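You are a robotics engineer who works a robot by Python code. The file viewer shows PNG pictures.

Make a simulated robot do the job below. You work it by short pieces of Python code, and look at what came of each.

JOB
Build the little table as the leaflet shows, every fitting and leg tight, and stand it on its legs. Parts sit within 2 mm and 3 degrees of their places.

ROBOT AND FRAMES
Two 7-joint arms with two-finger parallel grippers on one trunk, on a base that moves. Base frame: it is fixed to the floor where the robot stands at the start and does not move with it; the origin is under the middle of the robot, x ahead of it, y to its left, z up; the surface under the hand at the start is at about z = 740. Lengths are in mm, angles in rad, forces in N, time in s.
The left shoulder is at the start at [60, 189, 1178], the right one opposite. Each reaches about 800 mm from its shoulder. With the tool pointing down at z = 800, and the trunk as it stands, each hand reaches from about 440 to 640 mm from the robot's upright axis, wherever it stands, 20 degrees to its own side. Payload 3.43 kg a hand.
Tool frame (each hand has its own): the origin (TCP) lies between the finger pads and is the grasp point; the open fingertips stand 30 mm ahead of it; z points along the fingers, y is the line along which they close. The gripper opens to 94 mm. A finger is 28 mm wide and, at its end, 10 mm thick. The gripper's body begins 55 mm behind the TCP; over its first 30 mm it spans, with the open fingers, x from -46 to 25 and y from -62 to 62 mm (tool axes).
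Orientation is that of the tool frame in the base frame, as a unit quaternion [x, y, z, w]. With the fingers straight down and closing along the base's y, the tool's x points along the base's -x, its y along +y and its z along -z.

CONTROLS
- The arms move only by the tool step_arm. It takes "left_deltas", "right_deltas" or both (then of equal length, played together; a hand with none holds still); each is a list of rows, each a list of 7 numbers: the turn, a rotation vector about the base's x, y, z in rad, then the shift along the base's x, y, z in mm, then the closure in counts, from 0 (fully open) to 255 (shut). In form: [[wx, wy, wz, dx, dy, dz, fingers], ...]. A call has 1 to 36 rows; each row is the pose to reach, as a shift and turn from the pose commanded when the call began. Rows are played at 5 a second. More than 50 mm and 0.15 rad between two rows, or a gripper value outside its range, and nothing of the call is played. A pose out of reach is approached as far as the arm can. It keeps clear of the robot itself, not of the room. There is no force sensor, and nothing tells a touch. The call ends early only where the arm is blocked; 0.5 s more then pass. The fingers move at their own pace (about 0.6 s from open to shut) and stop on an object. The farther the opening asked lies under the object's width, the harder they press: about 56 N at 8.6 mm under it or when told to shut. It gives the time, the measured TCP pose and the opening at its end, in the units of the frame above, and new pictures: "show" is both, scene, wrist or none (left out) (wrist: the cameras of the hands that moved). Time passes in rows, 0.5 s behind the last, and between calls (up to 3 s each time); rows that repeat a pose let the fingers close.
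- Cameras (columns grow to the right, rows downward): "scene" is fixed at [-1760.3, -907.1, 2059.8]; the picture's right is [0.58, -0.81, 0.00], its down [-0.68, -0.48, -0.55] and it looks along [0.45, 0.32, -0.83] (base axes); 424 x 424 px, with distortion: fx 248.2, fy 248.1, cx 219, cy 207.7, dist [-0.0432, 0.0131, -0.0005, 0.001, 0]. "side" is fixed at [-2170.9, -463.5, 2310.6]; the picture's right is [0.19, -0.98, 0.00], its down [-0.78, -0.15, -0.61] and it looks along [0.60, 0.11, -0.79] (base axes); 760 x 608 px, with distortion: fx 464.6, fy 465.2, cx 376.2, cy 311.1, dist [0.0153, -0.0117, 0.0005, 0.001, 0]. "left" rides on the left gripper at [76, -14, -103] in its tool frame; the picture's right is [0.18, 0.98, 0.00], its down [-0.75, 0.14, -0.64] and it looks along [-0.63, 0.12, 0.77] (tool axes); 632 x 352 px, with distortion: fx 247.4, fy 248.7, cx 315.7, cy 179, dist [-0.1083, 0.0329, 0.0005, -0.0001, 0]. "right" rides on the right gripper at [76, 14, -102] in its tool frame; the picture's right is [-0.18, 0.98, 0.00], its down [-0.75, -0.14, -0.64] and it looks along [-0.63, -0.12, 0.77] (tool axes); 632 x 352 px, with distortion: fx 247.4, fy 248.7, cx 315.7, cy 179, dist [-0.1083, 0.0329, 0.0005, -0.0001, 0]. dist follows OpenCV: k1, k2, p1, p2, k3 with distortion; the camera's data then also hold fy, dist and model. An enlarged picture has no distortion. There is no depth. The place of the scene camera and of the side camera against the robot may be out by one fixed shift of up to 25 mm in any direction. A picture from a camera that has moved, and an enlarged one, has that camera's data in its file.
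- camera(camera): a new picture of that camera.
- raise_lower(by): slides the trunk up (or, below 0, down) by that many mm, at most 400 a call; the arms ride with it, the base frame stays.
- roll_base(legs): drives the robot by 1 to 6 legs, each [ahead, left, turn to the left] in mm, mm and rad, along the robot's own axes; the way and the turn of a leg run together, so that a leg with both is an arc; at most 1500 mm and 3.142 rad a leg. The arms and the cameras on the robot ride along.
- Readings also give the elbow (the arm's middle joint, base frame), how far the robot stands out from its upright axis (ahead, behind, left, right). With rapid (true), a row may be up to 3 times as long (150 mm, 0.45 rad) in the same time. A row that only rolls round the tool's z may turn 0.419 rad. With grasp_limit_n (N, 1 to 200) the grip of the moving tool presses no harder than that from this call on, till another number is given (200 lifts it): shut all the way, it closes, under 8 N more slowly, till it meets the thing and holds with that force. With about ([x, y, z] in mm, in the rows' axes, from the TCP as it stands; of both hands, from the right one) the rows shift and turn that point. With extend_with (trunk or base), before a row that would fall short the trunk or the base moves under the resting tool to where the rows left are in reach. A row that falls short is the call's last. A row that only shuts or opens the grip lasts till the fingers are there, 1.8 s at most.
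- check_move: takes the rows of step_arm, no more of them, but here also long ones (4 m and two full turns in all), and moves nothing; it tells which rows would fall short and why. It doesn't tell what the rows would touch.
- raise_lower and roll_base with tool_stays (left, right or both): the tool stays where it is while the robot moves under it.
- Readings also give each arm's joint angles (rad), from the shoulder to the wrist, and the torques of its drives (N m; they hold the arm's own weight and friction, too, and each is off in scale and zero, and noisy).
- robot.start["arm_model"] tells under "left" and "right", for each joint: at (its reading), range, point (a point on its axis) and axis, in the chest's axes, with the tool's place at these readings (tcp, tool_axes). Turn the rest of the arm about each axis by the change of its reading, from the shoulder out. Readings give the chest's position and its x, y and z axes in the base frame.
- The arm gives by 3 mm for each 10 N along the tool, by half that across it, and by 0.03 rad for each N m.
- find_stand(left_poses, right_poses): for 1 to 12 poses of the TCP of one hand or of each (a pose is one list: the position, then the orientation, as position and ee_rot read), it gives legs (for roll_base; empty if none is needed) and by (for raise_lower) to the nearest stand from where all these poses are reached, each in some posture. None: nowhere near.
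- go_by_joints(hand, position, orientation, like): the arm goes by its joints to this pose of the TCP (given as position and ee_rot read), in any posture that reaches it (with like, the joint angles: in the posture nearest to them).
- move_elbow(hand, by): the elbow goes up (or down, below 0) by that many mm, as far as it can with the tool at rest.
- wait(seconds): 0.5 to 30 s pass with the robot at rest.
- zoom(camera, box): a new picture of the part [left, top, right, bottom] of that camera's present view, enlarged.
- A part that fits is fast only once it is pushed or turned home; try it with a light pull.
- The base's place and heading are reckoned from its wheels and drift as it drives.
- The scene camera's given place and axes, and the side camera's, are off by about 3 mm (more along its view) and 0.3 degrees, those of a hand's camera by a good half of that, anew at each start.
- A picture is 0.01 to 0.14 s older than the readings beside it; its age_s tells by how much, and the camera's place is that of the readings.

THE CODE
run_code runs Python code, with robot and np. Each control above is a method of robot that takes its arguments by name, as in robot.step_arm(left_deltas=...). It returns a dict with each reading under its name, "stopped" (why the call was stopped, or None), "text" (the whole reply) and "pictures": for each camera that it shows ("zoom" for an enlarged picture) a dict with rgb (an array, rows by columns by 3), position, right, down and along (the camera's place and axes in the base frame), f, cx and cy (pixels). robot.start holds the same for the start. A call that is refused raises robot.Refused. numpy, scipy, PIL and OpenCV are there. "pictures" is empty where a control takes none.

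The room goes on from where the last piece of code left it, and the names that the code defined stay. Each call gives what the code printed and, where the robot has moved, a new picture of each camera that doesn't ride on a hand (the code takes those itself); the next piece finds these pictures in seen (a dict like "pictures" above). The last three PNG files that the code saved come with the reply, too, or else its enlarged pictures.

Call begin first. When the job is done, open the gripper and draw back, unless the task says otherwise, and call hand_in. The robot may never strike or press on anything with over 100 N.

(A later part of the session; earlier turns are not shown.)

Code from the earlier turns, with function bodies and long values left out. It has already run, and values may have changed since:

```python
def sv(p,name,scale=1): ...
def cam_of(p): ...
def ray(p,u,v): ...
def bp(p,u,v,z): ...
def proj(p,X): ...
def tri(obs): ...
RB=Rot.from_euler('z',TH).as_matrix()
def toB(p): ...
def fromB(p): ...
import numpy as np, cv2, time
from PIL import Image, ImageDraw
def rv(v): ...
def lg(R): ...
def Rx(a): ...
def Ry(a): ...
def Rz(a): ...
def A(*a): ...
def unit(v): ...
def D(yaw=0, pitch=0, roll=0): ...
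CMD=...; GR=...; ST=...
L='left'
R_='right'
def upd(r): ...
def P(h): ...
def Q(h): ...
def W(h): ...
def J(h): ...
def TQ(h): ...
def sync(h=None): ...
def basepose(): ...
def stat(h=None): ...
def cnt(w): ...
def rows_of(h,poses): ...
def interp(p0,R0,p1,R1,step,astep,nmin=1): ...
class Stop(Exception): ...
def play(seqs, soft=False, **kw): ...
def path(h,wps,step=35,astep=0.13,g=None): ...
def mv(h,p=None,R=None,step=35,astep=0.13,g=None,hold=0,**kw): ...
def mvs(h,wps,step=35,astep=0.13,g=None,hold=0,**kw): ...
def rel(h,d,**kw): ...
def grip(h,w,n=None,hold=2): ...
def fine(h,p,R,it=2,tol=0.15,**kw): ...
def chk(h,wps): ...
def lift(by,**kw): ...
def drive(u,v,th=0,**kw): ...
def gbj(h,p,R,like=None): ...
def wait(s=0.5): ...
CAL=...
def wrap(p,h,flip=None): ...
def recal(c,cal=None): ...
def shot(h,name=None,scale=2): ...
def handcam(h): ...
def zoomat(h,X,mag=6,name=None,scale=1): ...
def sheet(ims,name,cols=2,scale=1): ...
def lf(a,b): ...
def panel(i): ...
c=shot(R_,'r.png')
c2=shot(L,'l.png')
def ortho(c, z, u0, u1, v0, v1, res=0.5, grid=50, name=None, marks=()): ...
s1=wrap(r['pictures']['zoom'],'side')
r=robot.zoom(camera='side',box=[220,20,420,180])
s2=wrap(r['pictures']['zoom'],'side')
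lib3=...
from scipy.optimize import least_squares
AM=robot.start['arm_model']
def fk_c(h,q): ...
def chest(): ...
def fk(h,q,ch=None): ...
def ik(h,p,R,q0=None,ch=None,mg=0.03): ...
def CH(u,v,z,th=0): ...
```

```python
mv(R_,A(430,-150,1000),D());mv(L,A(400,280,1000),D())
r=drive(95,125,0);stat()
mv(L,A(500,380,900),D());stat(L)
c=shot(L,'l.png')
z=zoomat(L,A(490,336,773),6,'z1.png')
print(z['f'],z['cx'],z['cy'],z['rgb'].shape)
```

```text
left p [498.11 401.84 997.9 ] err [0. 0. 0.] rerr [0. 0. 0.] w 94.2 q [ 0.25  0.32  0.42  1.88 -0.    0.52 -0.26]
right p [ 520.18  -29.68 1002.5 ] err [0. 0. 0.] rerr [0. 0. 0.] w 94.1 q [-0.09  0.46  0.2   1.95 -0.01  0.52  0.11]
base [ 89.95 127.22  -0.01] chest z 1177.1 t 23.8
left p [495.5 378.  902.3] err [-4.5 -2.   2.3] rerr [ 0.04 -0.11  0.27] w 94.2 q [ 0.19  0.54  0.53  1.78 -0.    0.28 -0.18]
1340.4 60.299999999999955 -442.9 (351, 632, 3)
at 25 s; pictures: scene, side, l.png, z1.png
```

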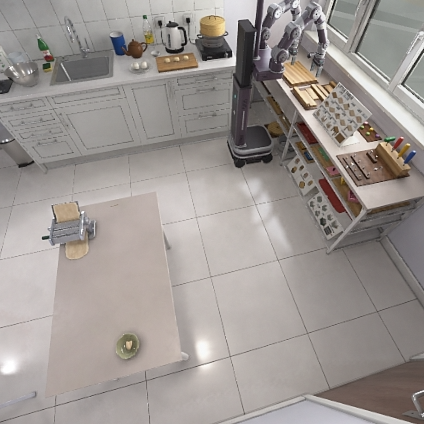

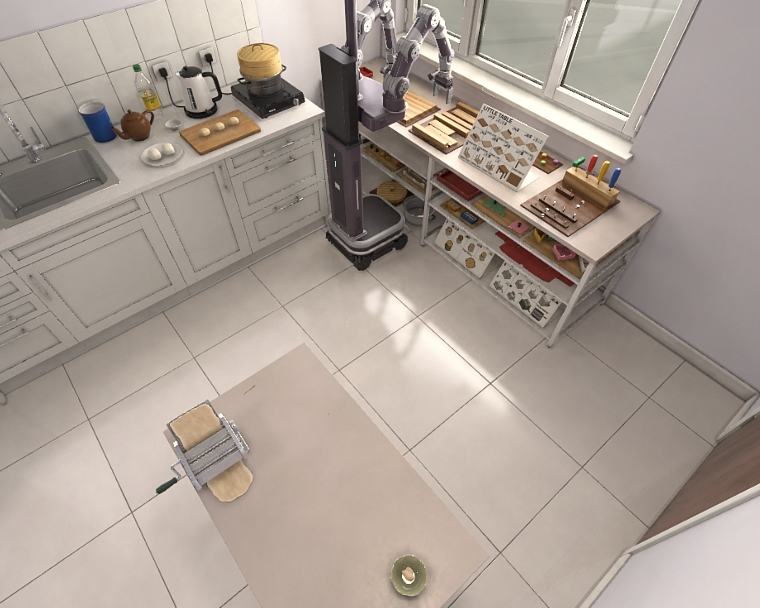

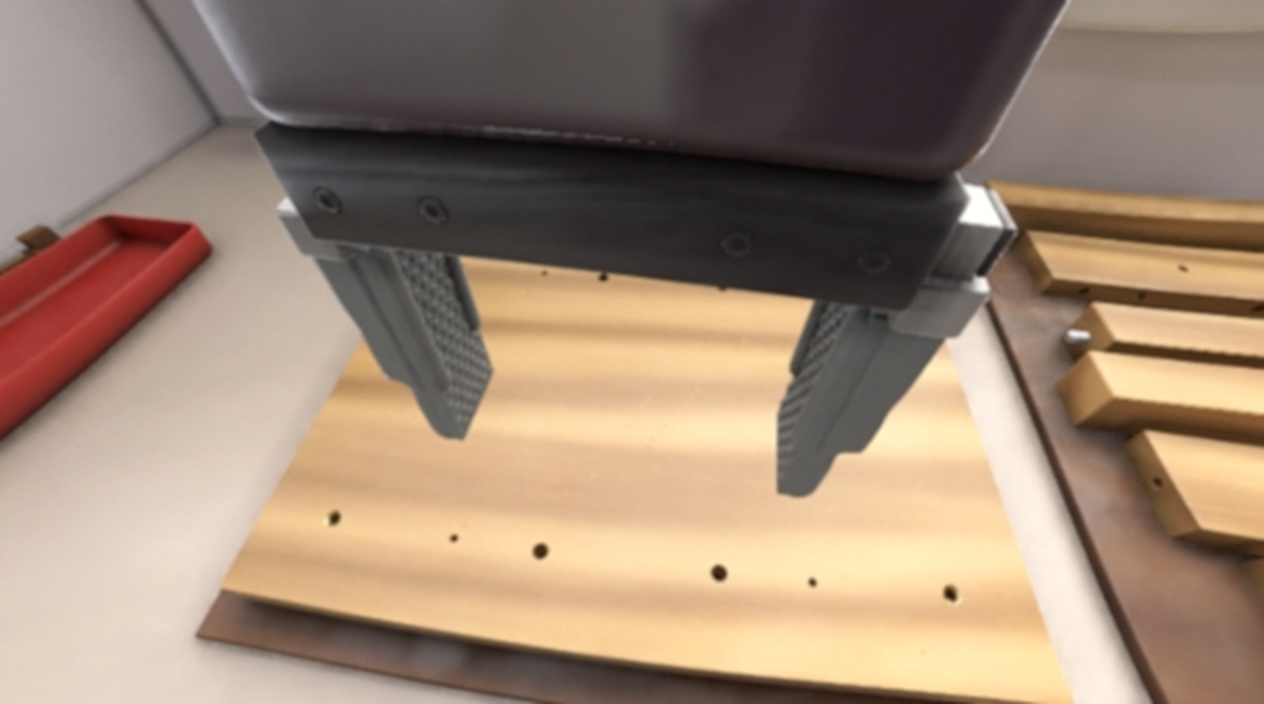

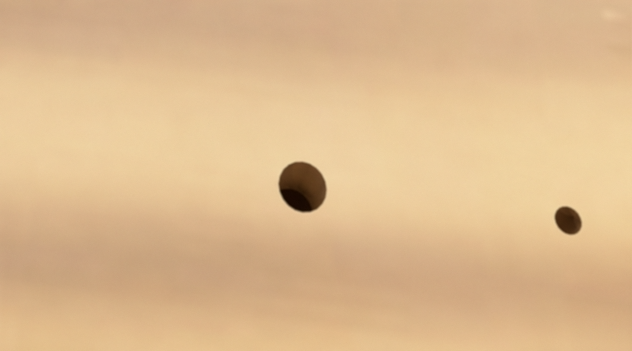

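```python
lib4=r'''
from scipy import ndimage as ndi
def patch(c,X,e1,e2,half,res):
    s=np.arange(-half,half+1e-6,res);a,b=np.meshgrid(s,s,indexing='xy')
    Xs=A(X)+a.ravel()[:,None]*e1+b.ravel()[:,None]*e2
    p=proj(c,Xs).reshape(len(s),len(s),2).astype(np.float32)
    Hh,Ww=c['rgb'].shape[:2]
    ok=(p[...,0]>=0)&(p[...,0]<=Ww-1)&(p[...,1]>=0)&(p[...,1]<=Hh-1)
    return cv2.remap(c['rgb'],p[...,0],p[...,1],cv2.INTER_LINEAR),ok,s
def findhole(c,X,dia,n=(0,0,1),half=14,thr=0.68,rng=(0.7,1.4)):
    n=unit(n);e1=unit(np.cross(n,[1,0,0]) if abs(n[0])<0.7 else np.cross(n,[0,0,1]));e2=np.cross(n,e1)
    res=0.1;im,ok,s=patch(c,X,e1,e2,half,res)
    if ok.mean()<0.3: return None
    g=im[...,0].astype(float)*0.5+im[...,1]*0.5
    bg=np.percentile(g[ok],70);m=(g<bg*thr)&ok;m=ndi.binary_fill_holes(ndi.binary_opening(m,iterations=2))
    lab,k=ndi.label(m);best=None;bad=ndi.binary_dilation(~ok,iterations=2);bad[0]=bad[-1]=True;bad[:,0]=bad[:,-1]=True
    for i in range(1,k+1):
        b=lab==i;d=2*np.sqrt(b.sum()/np.pi)*res
        if not(rng[0]*dia<d<rng[1]*dia) or (b&bad).any(): continue
        ys,xs=np.nonzero(b);ev=np.linalg.eigvalsh(np.cov(xs,ys))
        if ev[1]/ev[0]>1.5 or b.sum()<0.93*4*np.pi*np.sqrt(ev[0]*ev[1]): continue
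        x=xs.mean()*res-half;y=ys.mean()*res-half
        if best is None or np.hypot(x,y)<best[0]: best=(np.hypot(x,y),A(X)+x*e1+y*e2,d)
    return None if best is None else (best[1],best[2])
def visible(h,X,m=12):
    c=handcam(h);d=A(X)-c['position']
    if d@c['along']<0.45*np.linalg.norm(d): return False
    u,v=proj(c,X);return m<u<632-m and m<v<215
def light(c): return {k:v for k,v in c.items() if k!='rgb'}
'''
exec(lib4);open('lib.py','a').write(lib4)
Hs={'fb1':(A(494,293,773),4.5),'fd1':(A(490,336,773),8),'fd2':(A(484,418,773),8),'fb2':(A(481,461,773),4.5),'rb1':(A(680,306,773),4.5),'rd1':(A(677,348,773),8),'rd2':(A(671,431,773),8),'rb2':(A(668,474,773),4.5)}
OBS=[];NV=[0]
def view(h,keys):
    NV[0]+=1;got=[]
    for k in keys:
        X,d=Hs[k]
        if not visible(h,X): continue
        z=zoomat(h,X,5);f=findhole(z,X,d,half=16)
        if f is not None:
            OBS.append((h,NV[0],k,light(z),proj(z,f[0])));got.append((k,np.round(f[0][:2],1).tolist(),round(f[1],1)))
    print(h,NV[0],P(h),got)
t=time.time()
ks=list(Hs)
view(L,ks)
for p,R in [((540,390,960),D(0,10)),((490,380,850),D(0)),((490,350,870),D(60)),((490,330,900),D(100)),((490,420,870),D(-60)),((500,440,900),D(-100)),((430,380,880),D(0,25)),((430,380,840),D(0,40)),((490,380,900),D(0,-20)),((490,360,880),D(0,0,25)),((490,400,880),D(0,0,-25)),((600,390,900),D(0))]:
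    mv(L,A(p),R,hold=1);view(L,ks)
print(time.time()-t)
```

```text
left 1 [495.5 378.  902.3] [('fb1', [491.3, 294.0], np.float64(4.1)), ('fd1', [488.4, 335.9], np.float64(7.6)), ('fd2', [482.7, 417.7], np.float64(7.6)), ('fb2', [479.8, 459.6], np.float64(4.1)), ('rd2', [668.1, 430.6], np.float64(7.5))]
left 2 [536.29 387.43 961.3 ] [('rb1', [680.2, 306.7], np.float64(4.2)), ('rd1', [677.1, 349.1], np.float64(7.8)), ('rd2', [671.1, 431.6], np.float64(7.7)), ('rb2', [668.1, 473.8], np.float64(4.3))]
left 3 [486.8  379.24 850.9 ] [('fb1', [490.7, 295.4], np.float64(4.1)), ('fd1', [487.7, 337.0], np.float64(7.6)), ('fd2', [482.0, 418.4], np.float64(7.5)), ('fb2', [479.1, 460.1], np.float64(4.1))]
left 4 [487.96 346.24 871.5 ] [('fb1', [488.9, 292.7], np.float64(4.1)), ('fd1', [485.9, 334.5], np.float64(7.6)), ('fd2', [480.1, 416.2], np.float64(7.5)), ('fb2', [477.2, 458.1], np.float64(4.0)), ('rb1', [674.2, 305.9], np.float64(4.2)), ('rd1', [671.2, 347.8], np.float64(7.8))]
left 5 [487.79 327.25 902.5 ] [('fb1', [488.3, 289.3], np.float64(4.1)), ('fd1', [485.4, 331.2], np.float64(7.5)), ('fd2', [479.7, 413.1], np.float64(7.5)), ('fb2', [476.8, 455.1], np.float64(3.9)), ('rd1', [670.5, 344.2], np.float64(7.8)), ('rd2', [664.9, 426.1], np.float64(7.7)), ('rb2', [662.0, 468.1], np.float64(4.3))]
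left 6 [486.52 416.28 870.9 ] [('fb1', [495.5, 295.5], np.float64(4.0)), ('fd1', [492.5, 337.2], np.float64(7.5)), ('fd2', [486.7, 418.6], np.float64(7.6)), ('fb2', [483.8, 460.2], np.float64(4.1)), ('rb2', [668.1, 473.3], np.float64(4.2))]
left 7 [497.69 437.19 902.5 ] [('fb1', [495.4, 291.4], np.float64(4.0)), ('fd1', [492.5, 333.6], np.float64(7.5)), ('fd2', [486.7, 416.0], np.float64(7.6)), ('fb2', [483.8, 458.1], np.float64(4.1)), ('rd1', [678.8, 346.5], np.float64(7.7)), ('rd2', [672.9, 428.9], np.float64(7.8)), ('rb2', [670.0, 471.0], np.float64(4.2))]
left 8 [428.13 377.13 881.9 ] [('fb1', [491.2, 294.0], np.float64(4.1)), ('fd1', [488.1, 335.9], np.float64(7.6)), ('fd2', [482.0, 417.5], np.float64(7.5)), ('fb2', [479.0, 459.2], np.float64(4.0)), ('rb1', [676.5, 306.9], np.float64(4.0)), ('rd1', [673.1, 348.8], np.float64(7.6)), ('rd2', [666.7, 430.4], np.float64(7.6)), ('rb2', [663.4, 472.1], np.float64(4.1))]
left 9 [429.5  375.54 877.  ] [('fb1', [489.1, 295.2], np.float64(4.0)), ('fd1', [486.1, 336.8], np.float64(7.5)), ('fd2', [480.3, 418.2], np.float64(7.5)), ('fb2', [477.3, 459.8], np.float64(4.0)), ('rb1', [674.0, 308.0], np.float64(4.0)), ('rd1', [670.8, 349.8], np.float64(7.6)), ('rd2', [664.8, 431.2], np.float64(7.6)), ('rb2', [661.8, 472.9], np.float64(4.1))]
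left 10 [452.88 377.01 902.  ] [('fb1', [491.5, 295.6], np.float64(4.1)), ('fd1', [488.4, 337.4], np.float64(7.6)), ('fd2', [482.6, 419.1], np.float64(7.6)), ('fb2', [479.6, 460.9], np.float64(4.1))]
left 11 [452.21 357.2  881.9 ] [('fb1', [491.1, 293.8], np.float64(4.1)), ('fd1', [488.1, 335.9], np.float64(7.6)), ('fd2', [482.3, 417.8], np.float64(7.6)), ('fb2', [479.3, 459.7], np.float64(4.0)), ('rd1', [674.7, 348.7], np.float64(7.6)), ('rd2', [668.5, 430.9], np.float64(7.6)), ('rb2', [665.4, 472.8], np.float64(4.2))]
left 12 [452.9  397.72 880.5 ] [('fb1', [491.1, 294.7], np.float64(4.0)), ('fd1', [488.1, 336.3], np.float64(7.5)), ('fd2', [482.3, 417.3], np.float64(7.5)), ('fb2', [479.3, 458.8], np.float64(4.0)), ('rb1', [674.9, 307.4], np.float64(4.0)), ('rd1', [671.7, 349.0], np.float64(7.6)), ('rd2', [665.7, 430.1], np.float64(7.5)), ('rb2', [662.5, 471.6], np.float64(4.1))]
left 13 [562.79 386.18 899.9 ] [('rd1', [676.5, 349.8], np.float64(7.7)), ('rd2', [670.3, 431.7], np.float64(7.7)), ('rb2', [667.2, 473.5], np.float64(4.3))]
75.38075041770935
at 49 s; pictures: scene, side, 145_zoom.png, 146_zoom.png, 147_zoom.png
```

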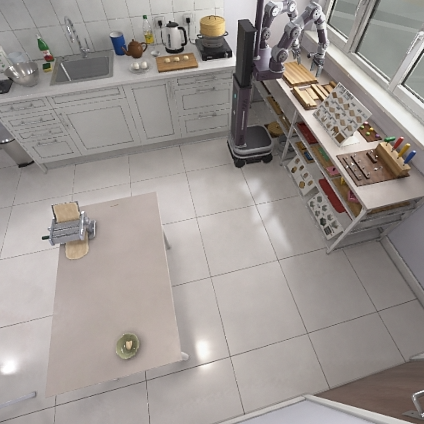

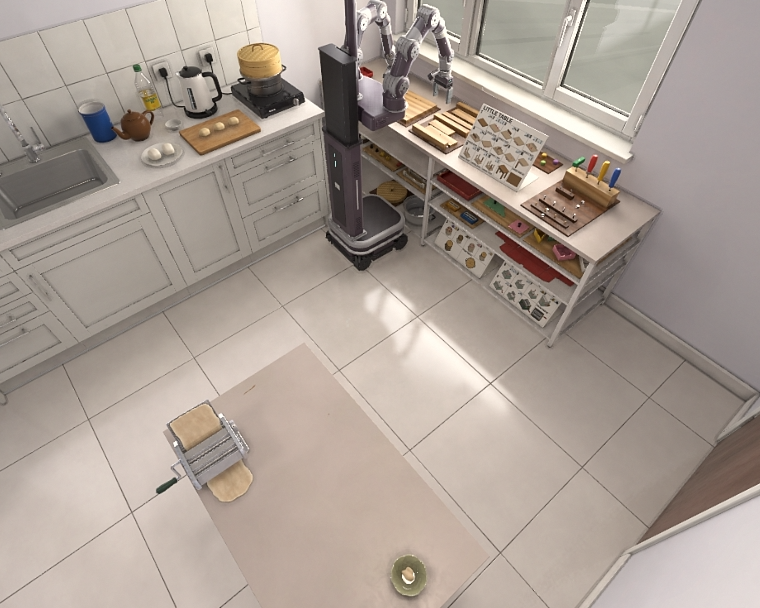

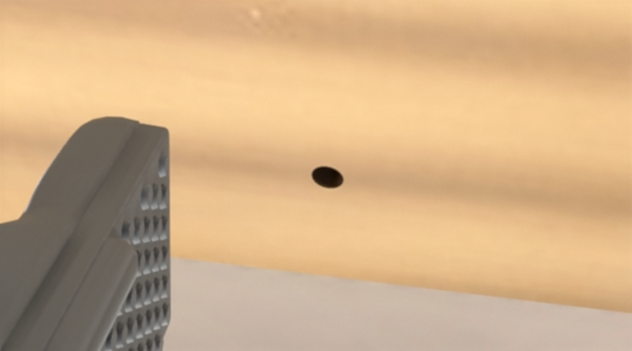

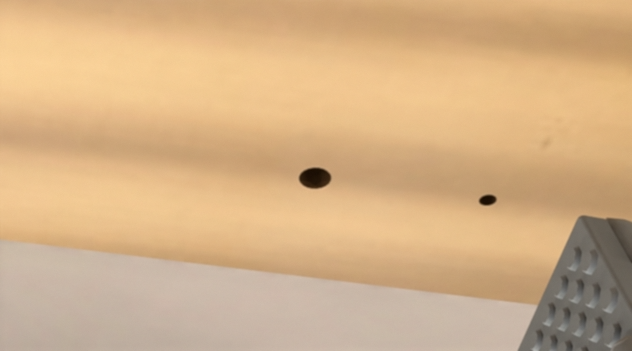

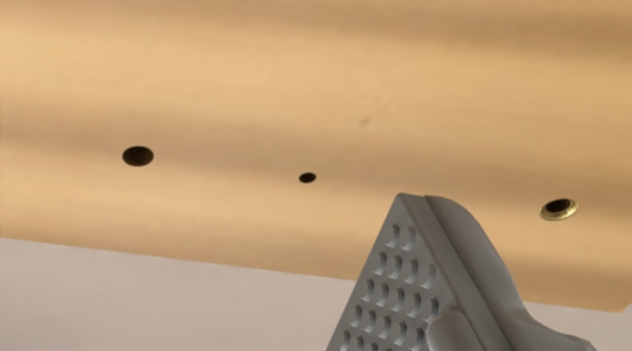

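```python
stat(L);sync()
mv(L,A(490,380,920),D(0,0));stat(L)
print(chk(L,[(A(430,380,880),D(0,25)),(A(430,380,840),D(0,40)),(A(490,380,900),D(0,-20))]))
r=mv(L,A(430,380,880),D(0,25),hold=1);stat(L)
r=mv(L,A(430,380,850),D(0,40),hold=1);stat(L);print(r['text']);print(r.keys())
sv(dict(rgb=np.zeros((8,8,3))),'x.png')
```

```text
left p [562.79 386.18 899.9 ] err [-37.21  -3.82  -0.1 ] rerr [ -0.42 -22.8    0.02] w 94.2 q [ 0.23  0.36  0.95  1.5  -0.94 -0.11  0.74]
left p [522.43 384.24 911.2 ] err [32.43  4.24 -8.8 ] rerr [  0.06 -10.74  -0.03] w 94.2 q [ 0.21  0.86 -0.08  2.19 -1.3  -0.04  1.1 ]
left hand would fall short: row 3 (row 3: the arm can't take that pose from this posture; short by 23.0 mm and 0.297 rad; another posture of the arm reaches the last pose; with extend_with the robot looks for a place from which the rows are in reach)
left p [462.18 383.67 870.3 ] err [32.18  3.67 -9.7 ] rerr [  0.16 -10.7    0.09] w 94.2 q [ 0.36 -0.02  1.52  1.61 -0.37 -0.59  0.02]
left p [461.8  384.27 841.1 ] err [31.8   4.27 -8.9 ] rerr [ -0.   -10.89   0.06] w 94.2 q [ 0.45  0.31  1.55  1.49 -0.38 -1.09 -0.11]
clock: 53.4
left_position: [600.7, -9.0, 841.1]
left_ee_rot: [0.313, 0.847, -0.149, 0.403]
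left_grip_width: 94.2
left_joint angles: [0.447, 0.311, 1.555, 1.494, -0.382, -1.089, -0.106]
left_joint torques: [-0.01, -10.16, -3.42, -1.4, -0.03, -0.92, 0.03]
left_elbow: [498.7, 88.4, 1241.7]
right_position: [370.7, -361.7, 1003.5]
right_ee_rot: [0.357, 0.934, -0.001, 0.002]
right_grip_width: 94.1
right_joint angles: [-0.093, 0.649, -0.187, 2.147, -0.005, 0.525, 0.113]
right_joint torques: [0.0, -13.13, -6.34, -3.07, 0.07, 0.01, -0.03]
right_elbow: [235.2, -264.4, 1425.6]
left joints allow a turn about the tool's z of: [2.793, -3.142]
trunk travel left (down, up): [-743.0, 247.0]
robot x, y, heading: [154.4, 36.7, -0.712]
stands out: [472.0, 264.0, 334.0, 264.0]
chest position: [152.0, 33.6, 1171.1]
chest axes: [[0.7563, -0.6542, -0.0013], [0.6542, 0.7563, -0.0002], [0.0011, -0.0007, 1.0]]
dict_keys(['stopped', 'text', 'clock', 'left_position', 'left_ee_rot', 'left_grip_width', 'left_joint angles', 'left_joint torques', 'left_elbow', 'right_position', 'right_ee_rot', 'right_grip_width', 'right_joint angles', 'right_joint torques', 'right_elbow', "left joints allow a turn about the tool's z of", 'trunk travel left (down, up)', 'robot x, y, heading', 'stands out', 'chest position', 'chest axes', 'pictures'])
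at 53 s; pictures: scene, side, x.png
```

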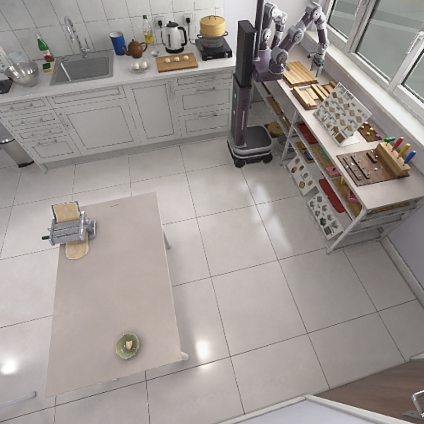

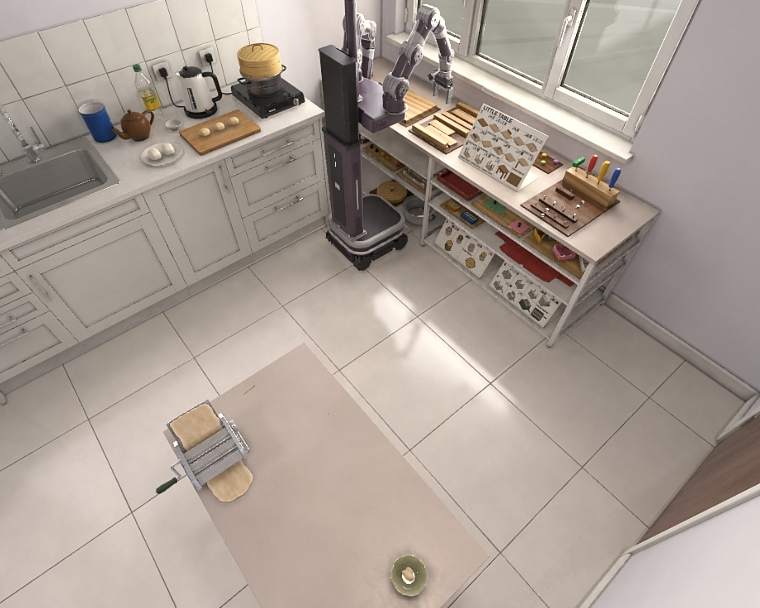

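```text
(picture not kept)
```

```python
lib5=r'''
def extra(r):
    return [l for l in r['text'].split('\n') if l.split(':')[0] not in r and not l.startswith('at ')]
def play(seqs,soft=False,check=True,dev=12,**kw):
    n=max(len(s) for s in seqs.values())
    seqs={h:list(s)+[s[-1]]*(n-len(s)) for h,s in seqs.items()}
    for i in range(0,n,36):
        a={h+'_deltas':rows_of(h,s[i:i+36]) for h,s in seqs.items()}
        if check and max(np.linalg.norm(A(x[3:6]))+200*np.linalg.norm(A(x[:3])) for v in a.values() for x in v)>8:
            t=robot.check_move(**a)['text']
            if not t.startswith('every row is in reach'): raise Stop('CHECK: '+t)
        r=upd(robot.step_arm(**a,**kw))
        for h,s in seqs.items():
            p,R,g=s[i:i+36][-1]; CMD[h]=(p.copy(),R.copy()); GR[h]=g
        ex=extra(r)
        bad=any(np.linalg.norm(P(h)-CMD[h][0])>dev or np.linalg.norm(lg(Q(h)@CMD[h][1].T))>0.08 for h in seqs)
        if ex: print('TEXT:',ex)
        if r['stopped'] or bad or any('short' in e for e in ex):
            print('STOPPED/DEVIATED:',r['stopped'])
            for h in seqs: stat(h); sync(h)
            if soft: return r
            raise Stop('stopped')
    return r
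def nopic(): sv(dict(rgb=np.zeros((4,4,3))),'x.png')
'''
exec(lib5);open('lib.py','a').write(lib5)
sync()
def bundle(obs,hands,pv=False,sig=(0.5,0.001)):
    keys=sorted({o[2] for o in obs});views=sorted({o[1] for o in obs})
    x0=np.r_[np.zeros(6*len(hands)),np.concatenate([Hs[k][0] for k in keys]),np.zeros(6*len(views) if pv else 0)]
    n0=6*len(hands);n1=n0+3*len(keys)
    def f(x):
        res=[]
        for h,v,k,c,px in obs:
            i=hands.index(h);cc=recal(c,x[6*i:6*i+6]*A(1,1,1,.001,.001,.001));X=x[n0+3*keys.index(k):n0+3*keys.index(k)+3]
            if pv:
                e=x[n1+6*views.index(v):n1+6*views.index(v)+6];X=c['tp']+rv(-e[3:]*sig[1])@(X-c['tp']-e[:3]*sig[0])
            d=np.linalg.norm(X-cc['position']);res+=list((proj(cc,X)-px)*d/c['f']/(0.05 if pv else 1))
        res+=list(x[:n0]*np.tile(A(1/2,1/2,1/2,1/4,1/4,1/4),len(hands))*(1 if pv else 0.3))
        if pv: res+=list(x[n1:])
        return np.array(res)
    s=least_squares(f,x0);x=s.x
    print('cal',x[:n0].reshape(-1,6));print({k:x[n0+3*i:n0+3*i+3].round(2).tolist() for i,k in enumerate(keys)});print('rms',np.sqrt(np.mean(s.fun[:2*len(obs)]**2))*(0.05 if pv else 1))
    if pv: print(x[n1:].reshape(-1,6)*A(sig[0],sig[0],sig[0],sig[1]*1e3,sig[1]*1e3,sig[1]*1e3))
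    return x,keys
x,keys=bundle(OBS,[L]);x,keys=bundle(OBS,[L],True,(0.7,0.002))
```

```text
cal [[ 2.01 -3.45 -3.22  0.11 -1.53  2.66]]
{'fb1': [491.68, 289.33, 770.97], 'fb2': [480.28, 458.94, 770.82], 'fd1': [488.8, 332.21, 770.9], 'fd2': [483.15, 416.01, 770.84], 'rb1': [680.53, 302.31, 772.3], 'rb2': [670.38, 471.93, 770.84], 'rd1': [678.23, 345.01, 771.53], 'rd2': [673.02, 428.71, 771.0]}
rms 0.6195588588853064
cal [[ 1.09 -3.37 -2.89 -0.41  0.65  3.69]]
{'fb1': [491.9, 289.67, 771.09], 'fb2': [480.64, 458.87, 771.0], 'fd1': [489.05, 332.46, 771.05], 'fd2': [483.49, 416.05, 771.0], 'rb1': [680.89, 302.32, 771.43], 'rb2': [669.62, 471.47, 771.28], 'rd1': [678.07, 345.1, 771.34], 'rd2': [672.48, 428.66, 771.3]}
rms 0.00862734843371289
[[ 0.53  0.59  0.1   0.73  0.08  1.39]
 [ 0.18  0.08 -0.75  0.74  0.61 -0.06]
 [ 0.53 -0.18  0.09 -0.88 -0.39 -0.2 ]
 [ 0.13 -0.61 -0.28 -0.17  0.14 -0.72]
 [ 0.47  0.26  0.2  -1.11 -0.67  0.88]
 [-0.79 -0.19  0.61 -0.48  0.81 -0.72]
 [ 0.3  -0.23 -1.15  0.1   0.28  0.62]
 [-0.7   0.45 -0.02  1.98 -1.2   0.18]
 [ 0.72  0.01  0.39 -1.22 -0.34 -0.43]
 [-0.46 -0.6   0.38 -0.52  0.4  -0.95]
 [ 0.58  0.24  0.53  0.46 -1.01  0.83]
 [-1.21  0.63 -0.15  0.43  0.08  0.39]
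 [-0.29 -0.46  0.05  0.58  0.33 -1.29]]
at 53 s; pictures: none, as the robot has not moved
```

```python
for i,k in enumerate(keys): Hs[k]=(x[6+3*i:9+3*i].copy(),Hs[k][1])
CAL[L]=x[:6]*A(1,1,1,.001,.001,.001)
mv(L,A(520,450,950),D(0,25));
try: mv(L,A(520,560,1000),D(0,0))
except Stop as e: print(e)
stat(L)
for p,R in [((480,280,900),D(0)),((500,290,850),D(0)),((490,310,870),D(50)),((480,300,900),D(90)),((480,300,880),D(130)),((470,330,900),D(45,25)),((490,380,860),D(45,40)),((470,330,870),D(0,0,25)),((480,300,900),D(-40)),((560,250,900),D(0))]:
    try:
        mv(R_,A(p),R,hold=1);view(R_,ks)
    except Stop as e: print(p,e)
stat();nopic()
```

```text
CHECK: left hand would fall short: row 3, 4 (row 3: joint 5 at its end (1 is at the shoulder); short by 22.0 mm and 0.087 rad; another posture of the arm reaches the last pose; with extend_with the robot looks for a place from which the rows are in reach)
left p [521.11 449.37 948.6 ] err [ 1.11 -0.63 -1.4 ] rerr [-0.1   0.07 -0.17] w 94.2 q [ 0.46  0.34  0.6   1.91 -1.04 -0.22  0.62]
right 14 [480.98 281.89 898.2 ] [('fb1', [486.8, 291.7], np.float64(4.3)), ('fd1', [483.9, 334.9], np.float64(8.0)), ('fd2', [478.1, 419.5], np.float64(7.9)), ('fb2', [475.2, 462.8], np.float64(4.3))]
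right 15 [500.57 292.23 848.7 ] [('fb1', [487.8, 291.1], np.float64(4.3)), ('fd1', [484.8, 334.4], np.float64(8.0)), ('fd2', [479.1, 419.0], np.float64(8.0)), ('fb2', [476.1, 462.3], np.float64(4.3))]
right 16 [491.71 311.77 867.9 ] [('fb1', [489.0, 288.7], np.float64(4.4)), ('fd1', [485.9, 332.2], np.float64(8.0))]
right 17 [481.22 300.8  899.5 ] [('fb1', [490.1, 286.8], np.float64(4.4)), ('fd1', [487.2, 330.1], np.float64(8.0)), ('fd2', [481.5, 414.8], np.float64(7.9)), ('fb2', [478.5, 458.2], np.float64(4.3)), ('rb1', [681.1, 299.6], np.float64(4.4)), ('rd1', [678.2, 342.9], np.float64(8.0))]
right 18 [482.37 301.92 878.5 ] [('fb1', [492.8, 285.5], np.float64(4.4)), ('fd1', [489.8, 328.9], np.float64(8.0)), ('fd2', [484.0, 413.7], np.float64(7.9)), ('fb2', [481.0, 457.1], np.float64(4.3)), ('rd1', [681.8, 342.0], np.float64(8.1)), ('rd2', [675.8, 426.7], np.float64(8.0)), ('rb2', [672.8, 470.1], np.float64(4.4))]
right 19 [472.85 331.3  897.3 ] [('fb1', [485.1, 286.4], np.float64(4.3)), ('fd1', [482.1, 329.1], np.float64(7.9)), ('fd2', [476.3, 412.5], np.float64(7.8)), ('fb2', [473.4, 455.3], np.float64(4.3)), ('rb1', [673.3, 299.2], np.float64(4.3)), ('rd2', [664.4, 425.0], np.float64(7.9)), ('rb2', [661.4, 467.6], np.float64(4.4))]
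right 20 [491.31 381.66 859.  ] [('fd2', [475.5, 413.4], np.float64(7.8)), ('fb2', [472.6, 455.5], np.float64(4.2)), ('rb1', [669.4, 301.7], np.float64(4.3)), ('rd1', [666.6, 343.7], np.float64(7.8)), ('rd2', [660.7, 425.7], np.float64(7.8)), ('rb2', [657.7, 467.6], np.float64(4.3))]
right 21 [470.52 331.41 868.6 ] [('fd1', [484.4, 333.5], np.float64(8.0)), ('fd2', [478.6, 418.2], np.float64(8.0)), ('fb2', [475.7, 461.6], np.float64(4.3)), ('rb2', [666.9, 474.4], np.float64(4.3))]
(480, 300, 900) CHECK: right hand would fall short: row 2, 3, 4, 5, 6, 7, 8 (row 2: joint 7 at its end (1 is at the shoulder); short by 9.0 mm and 0.157 rad; another posture of the arm reaches the last pose; with extend_with the robot looks for a place from which the rows are in reach)
(560, 250, 900) CHECK: right hand would fall short: row 1, 2, 3, 4, 5 (row 1: joint 7 at its end (1 is at the shoulder); short by 18.0 mm and 0.07 rad; another posture of the arm reaches the last pose; with extend_with the robot looks for a place from which the rows are in reach)
left p [521.38 450.13 949.5 ] err [ 1.38  0.13 -0.5 ] rerr [-0.1   0.07 -0.17] w 94.2 q [ 0.46  0.4   0.43  2.02 -1.04 -0.22  0.62]
right p [470.52 331.41 868.6 ] err [ 0.52  1.41 -1.4 ] rerr [-0.07 -0.1  -0.17] w 94.1 q [-0.78  1.16 -0.2   1.74 -1.96 -0.33  2.8 ]
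base [ 93.3  128.38  -0.  ] chest z 1158.5 t 70.6
at 71 s; pictures: scene, side
```

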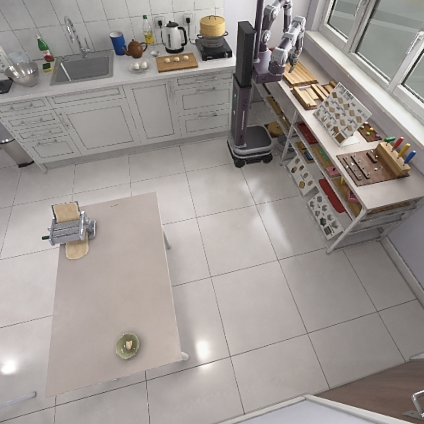

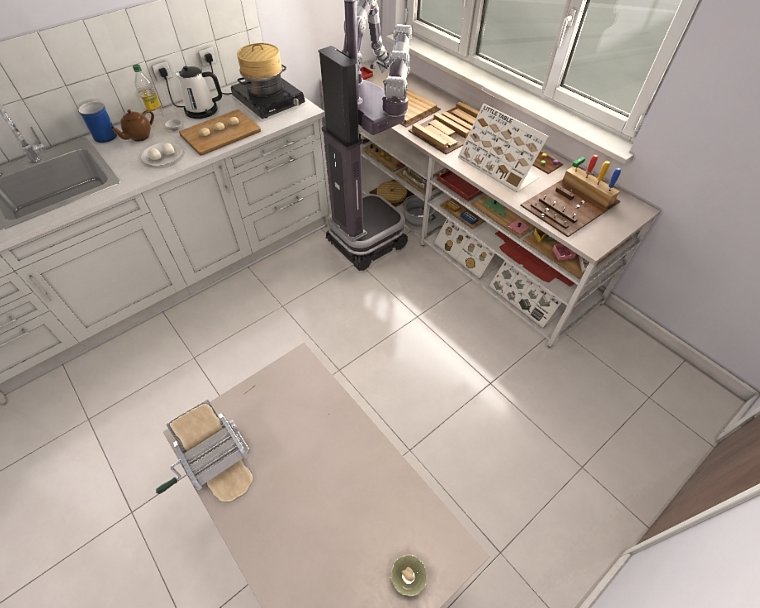

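```python
x,keys=bundle([o for o in OBS if o[0]==R_],[R_],True,(0.6,0.001))
x,keys=bundle(OBS,[L,R_],True,(0.6,0.001))
rel(R_,(0,-30,80))
def reset(h,p,R,q0=None):
    q,e=ik(h,A(p),R,[0,.5,.3,1.7,0,.6,0] if q0 is None else q0)
    if e>2: print('ik err',e)
    return gbj(h,p,R,like=q)
reset(R_,(450,60,1000),D());reset(L,(480,450,1000),D());stat()
```

```text
cal [[-2.82 -1.06  2.76  0.58 -0.84  1.15]]
{'fb1': [491.61, 289.87, 765.62], 'fb2': [479.93, 463.65, 765.41], 'fd1': [488.64, 333.83, 765.52], 'fd2': [482.89, 419.71, 765.41], 'rb1': [685.55, 302.92, 765.73], 'rb2': [674.01, 476.61, 765.44], 'rd1': [682.64, 346.82, 765.66], 'rd2': [676.94, 432.66, 765.49]}
rms 0.012880007993948435
[[ 0.5  -0.43  0.67  0.15 -0.18  0.21]
 [-0.08  0.27 -0.15  0.11  0.02  0.21]
 [-0.78 -0.62 -0.63  0.12  0.24 -1.16]
 [-0.2  -0.57  0.28 -0.97 -0.69  0.54]
 [ 0.12  0.75 -0.71  0.43  0.64 -0.26]
 [ 0.19  0.94  0.81  0.58 -0.15  0.15]
 [ 0.1  -0.33 -0.32 -0.22 -0.37  0.11]
 [ 0.15  0.    0.05 -0.14  0.41  0.23]]
cal [[ 1.6  -3.25 -3.05 -0.42  0.98  3.46]
 [-4.39 -1.8   2.68  0.68 -1.24  1.36]]
{'fb1': [491.61, 289.66, 770.44], 'fb2': [480.26, 459.39, 770.36], 'fd1': [488.73, 332.59, 770.41], 'fd2': [483.13, 416.44, 770.37], 'rb1': [681.21, 302.37, 770.64], 'rb2': [669.88, 472.06, 770.47], 'rd1': [678.36, 345.28, 770.57], 'rd2': [672.74, 429.12, 770.5]}
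rms 0.013003063068811589
[[ 0.59  0.76  0.06  0.05  0.21  1.23]
 [ 0.26  0.25 -0.69  0.51  0.15 -0.18]
 [ 0.54 -0.14 -0.1  -0.55 -0.16  0.02]
 [ 0.18 -0.28 -0.38 -0.03  0.66 -0.77]
 [ 0.39  0.69  0.2  -0.88  0.15  0.81]
 [-1.1  -0.17  0.42 -0.88  0.99 -0.64]
 [-0.21 -0.05 -1.21 -0.22  0.73  0.7 ]
 [-0.95  0.56  0.03  1.72 -0.82  0.04]
 [ 0.46  0.09  0.43 -1.23  0.01 -0.5 ]
 [-0.59 -0.59  0.36 -0.19  0.19 -0.66]
 [ 0.41  0.18  0.48  0.22 -0.51  0.55]
 [-1.37  0.93 -0.1   0.27  0.3   0.47]
 [-0.14 -0.41 -0.01  0.63  0.1  -0.85]
 [ 0.74 -0.03  0.08  0.34 -0.24 -0.02]
 [-0.23  0.42  0.4   0.64  0.1   0.11]
 [-1.08 -0.98 -0.59  0.1   0.31 -1.28]
 [-0.46 -1.   -0.25 -1.41 -1.06  0.53]
 [-0.1   0.01 -0.78  0.23 -0.08 -0.25]
 [ 1.03  0.79  0.46  0.74 -0.58  0.12]
 [ 0.94 -1.25  0.61 -0.1  -0.8   0.02]
 [ 0.69  0.22  0.57  0.32 -0.02  0.4 ]]
left p [480.13 449.53 999.8 ] err [0. 0. 0.] rerr [0. 0. 0.] w 94.2 q [ 0.4   0.41  0.15  2.    0.    0.57 -0.4 ]
right p [450.18  60.21 999.9 ] err [ 0.56 -0.04 -0.1 ] rerr [ 0.07  0.15 -0.  ] w 94.1 q [-0.4   0.52 -0.16  2.3  -0.01  0.49  0.4 ]
base [ 93.3  128.38  -0.  ] chest z 1153.7 t 75.9
at 76 s; pictures: scene, side
```

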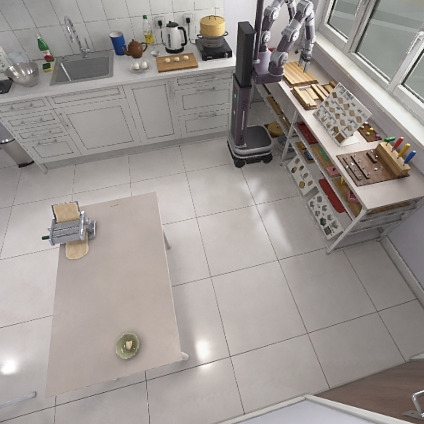

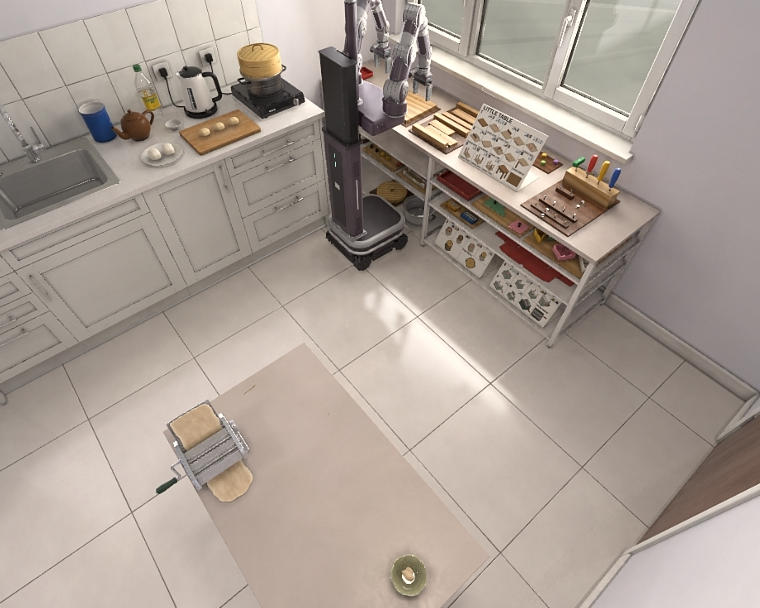

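```python
CAL[L]=x[:6]*A(1,1,1,.001,.001,.001);CAL[R_]=x[6:12]*A(1,1,1,.001,.001,.001)
for i,k in enumerate(keys): Hs[k]=(x[12+3*i:15+3*i].copy(),Hs[k][1])
def T2W(h,t): return P(h)+Q(h)@A(t)
def mark(c,pts,col=(255,0,0),r=5):
    I=Image.fromarray(c['rgb']);d=ImageDraw.Draw(I)
    for X in pts:
        u,v=proj(c,X);d.line([u-r,v,u+r,v],fill=col);d.line([u,v-r,u,v+r],fill=col)
    return np.array(I)
FZ={}
ims=[]
for h in (L,R_):
    for s in (1,-1):
        z=zoomat(h,T2W(h,(0,s*47,22)),6);FZ[h,s]=z
        ims.append(mark(z,[T2W(h,(xx,s*W(h)/2,zz)) for xx,zz in((-5,30),(0,30),(5,30),(0,20),(0,10),(14,0),(-14,0))]))
sheet(ims,'z1.png',2,1.3)
```

```text
at 76 s; pictures: z1.png
```

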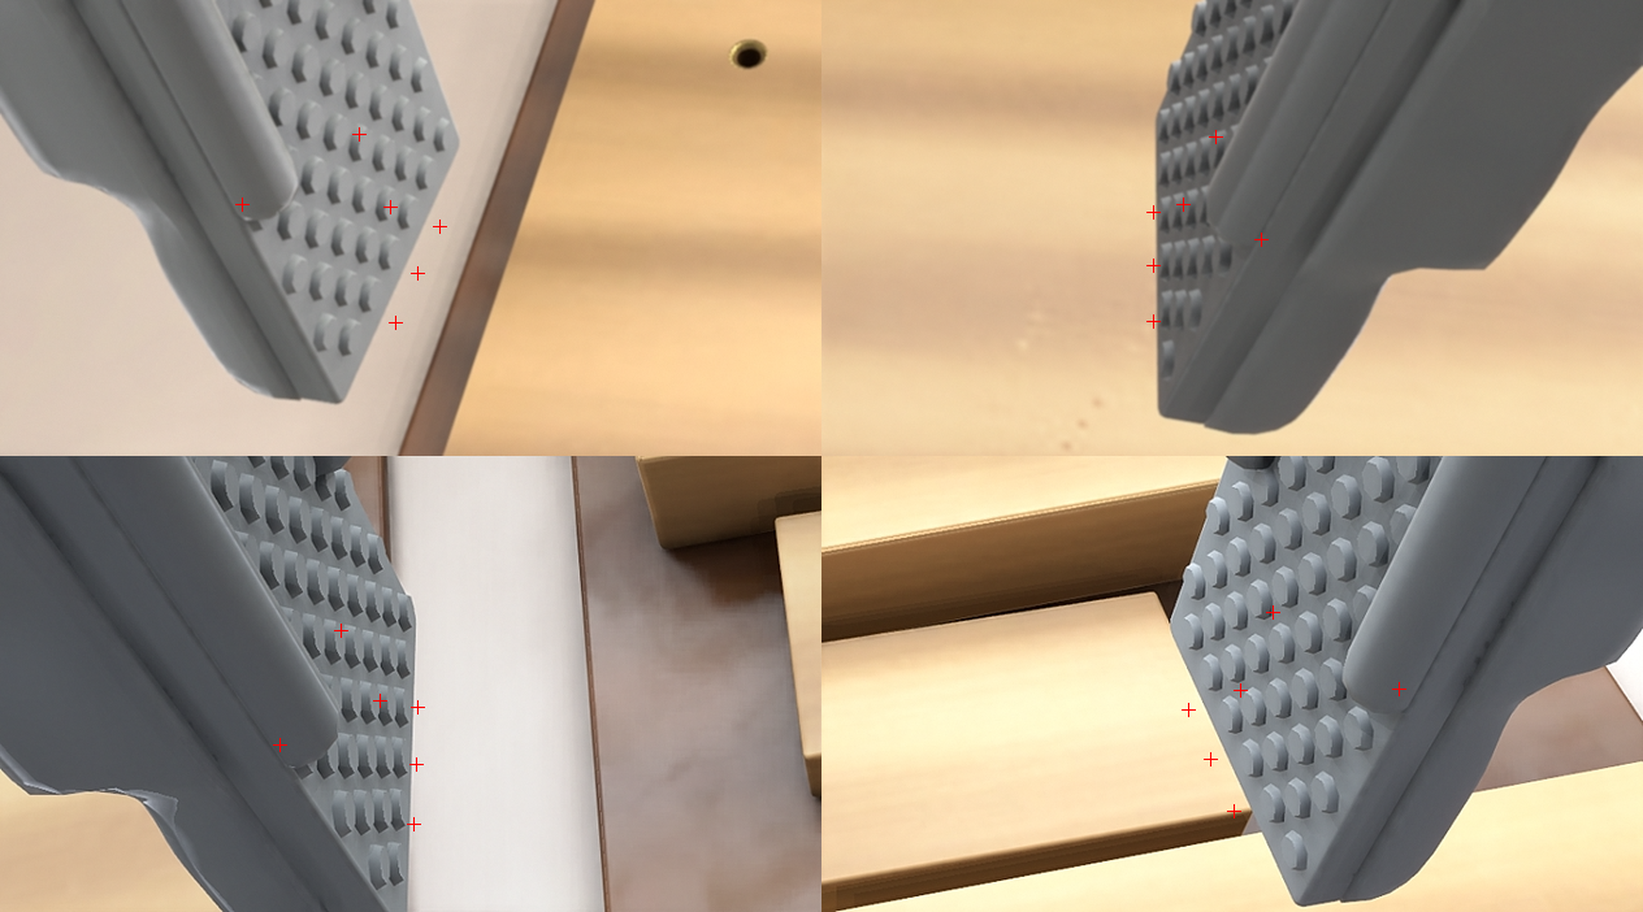

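```python
W94={h:W(h) for h in (L,R_)}
z=zoomat(R_,T2W(R_,(10,47,30)),6);FZ['extra']=z
ims=[z['rgb']]
for h in (L,R_):
    grip(h,20,hold=5);print(W(h))
    z=zoomat(h,T2W(h,(1,0,29)),5);FZ[h,0]=z;z['w']=W(h)
    ims.append(z['rgb'])
sheet(ims,'z1.png',2,1.3)
```

```text
20.0
20.5
at 80 s; pictures: scene, side, z1.png
```

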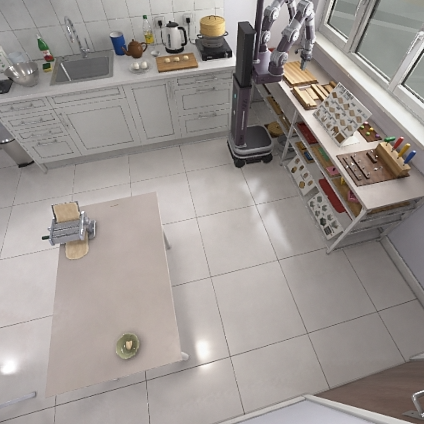

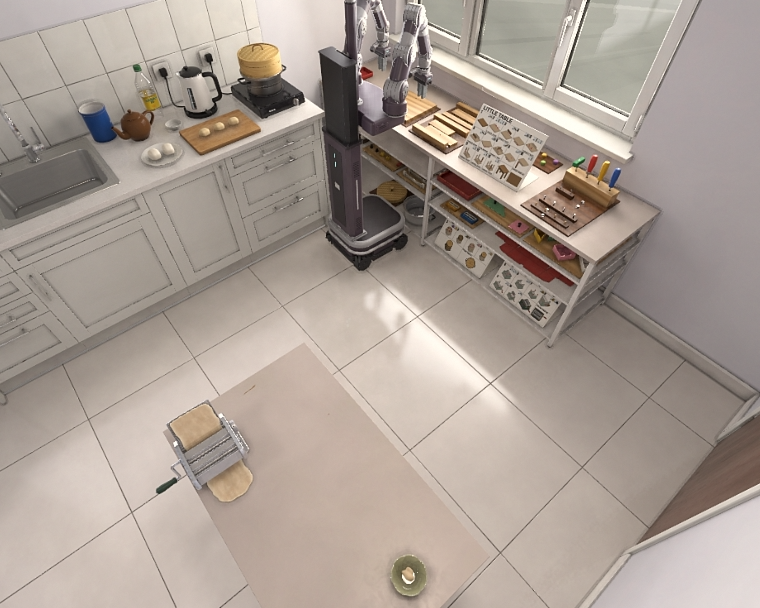

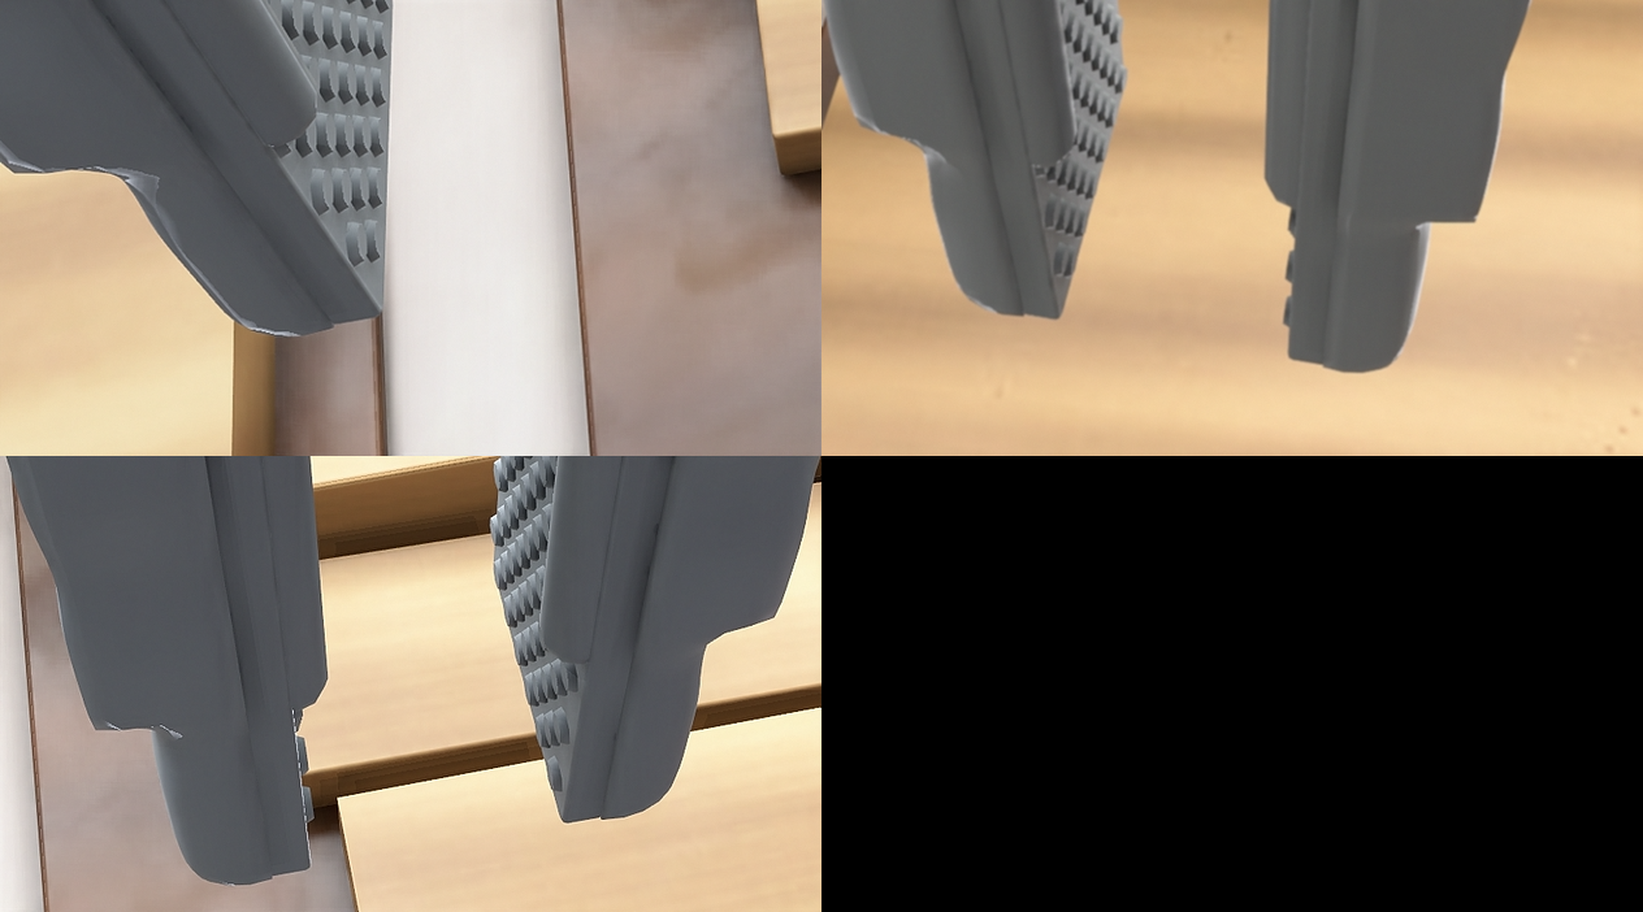

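```python
ob={L:[(FZ[L,1],94.2,1,1,(340,403)),(FZ[L,1],94.2,-1,1,(459,143)),(FZ[L,-1],94.2,1,-1,(338,414)),(FZ[L,-1],94.2,-1,-1,(335,112)),(FZ[L,0],20,1,1,(1059-821.6,319)),(FZ[L,0],20,1,-1,(1290-821.6,358))],
R_:[(FZ['extra'],94.1,1,1,(381,317)),(FZ[R_,1],94.1,-1,1,(415,149)),(FZ[R_,-1],94.1,1,-1,(477,449)),(FZ[R_,-1],94.1,-1,-1,(347,166)),(FZ[R_,0],20.5,1,1,(310,867-456.3)),(FZ[R_,0],20.5,1,-1,(565,822-456.3))]}
for h in (L,R_):
    def f(y):
        res=[]
        for c,w,sx,sy,px in ob[h]:
            cc=recal(c,np.r_[y[:3],CAL[h][3:]]);X=c['tp']+c['tR']@A(sx*y[3],sy*(w/2+y[4]),30)
            res+=list(proj(cc,X)-(A(px)+.5)/1.3+.5)
        return res
    s=least_squares(f,[0,0,0,13,1]);print(h,s.x,s.fun,CAL[h][:3])
```

```text
left [ 2.82 -3.64 -3.64 13.73  1.16] [ 4.69 -1.94  4.37 -2.47  2.86  0.72  3.25  3.91 -8.83 -0.31 -7.94 -0.03] [ 1.6  -3.25 -3.05]
right [-4.59 -0.8   3.31 14.1   0.86] [ 4.87  0.03  4.13  1.28  5.82  1.45  3.09 -2.77 -9.99  0.16 -9.51 -0.44] [-4.39 -1.8   2.68]
at 80 s; pictures: none, as the robot has not moved
```

```python
CAL[L][:3]=(2.1,-3.4,-3.3);CAL[R_][:3]=(-4.5,-1.4,3.0)
lib6=r'''
def drive(u,v,th=0,**kw):
    b=basepose(); dt=th-b[2]
    if abs(dt)>0.06:
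        d=Rz(-np.degrees(th))@A(u-b[0],v-b[1],0); legs=[[0,0,float(dt)]]+([[float(d[0]),float(d[1]),0]] if np.linalg.norm(d)>8 else [])
    else:
        d=Rz(-np.degrees(b[2]+dt/2))@A(u-b[0],v-b[1],0); legs=[[float(d[0]),float(d[1]),float(dt)]]
    r=upd(robot.roll_base(legs=legs,**kw))
    if r['stopped'] or extra(r): print('DRIVE',r['stopped'],extra(r))
    wait(1.0); sync()
    return r
def both(tl,tr,step=35,astep=0.13,**kw):
    s={}
    if tl: s[L]=path(L,tl,step,astep)
    if tr: s[R_]=path(R_,tr,step,astep)
    return play(s,**kw)
def tuck(z=1000,hands=(L,R_),R=None):
    b=basepose();M=Rz(np.degrees(b[2]));o=A(b[0],b[1],0)
    s={h:path(h,[(o+M@A(310,190 if h==L else -190,z),M@D() if R is None else R)]) for h in hands}
    return play(s)
'''
exec(lib6);open('lib.py','a').write(lib6)
grip(L,94);grip(R_,94)
tuck();stat()
drive(90,-800,0);stat()
mv(R_,A(500,-900,950),D());
c=shot(R_,'r.png');ortho(c,755,400,800,-1080,-700,0.45,name='o1.png');
```

```text
left p [403.58 318.52 998.9 ] err [-0.29  1.07 -1.1 ] rerr [-0.01  0.36  0.19] w 94.1 q [ 0.03  0.15  0.25  2.36  0.    0.38 -0.02]
right p [ 403.04  -63.76 1001.5 ] err [ 0.31 -1.21  1.5 ] rerr [ 0.54  0.2  -0.32] w 93.6 q [-0.01  0.34 -0.09  2.54  0.02  0.35 -0.01]
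base [ 93.23 128.46  -0.  ] chest z 1153.7 t 83.3
left p [ 402.82 -587.25  999.2 ] err [0. 0. 0.] rerr [0. 0. 0.] w 94.1 q [ 0.03  0.15  0.25  2.35  0.01  0.39 -0.03]
right p [ 404.5  -966.44 1000.3 ] err [0. 0. 0.] rerr [0. 0. 0.] w 93.6 q [-0.01  0.34 -0.09  2.54  0.02  0.35 -0.01]
base [  92.74 -779.46    0.  ] chest z 1153.5 t 89.0
at 90 s; pictures: scene, side, r.png, o1.png
```

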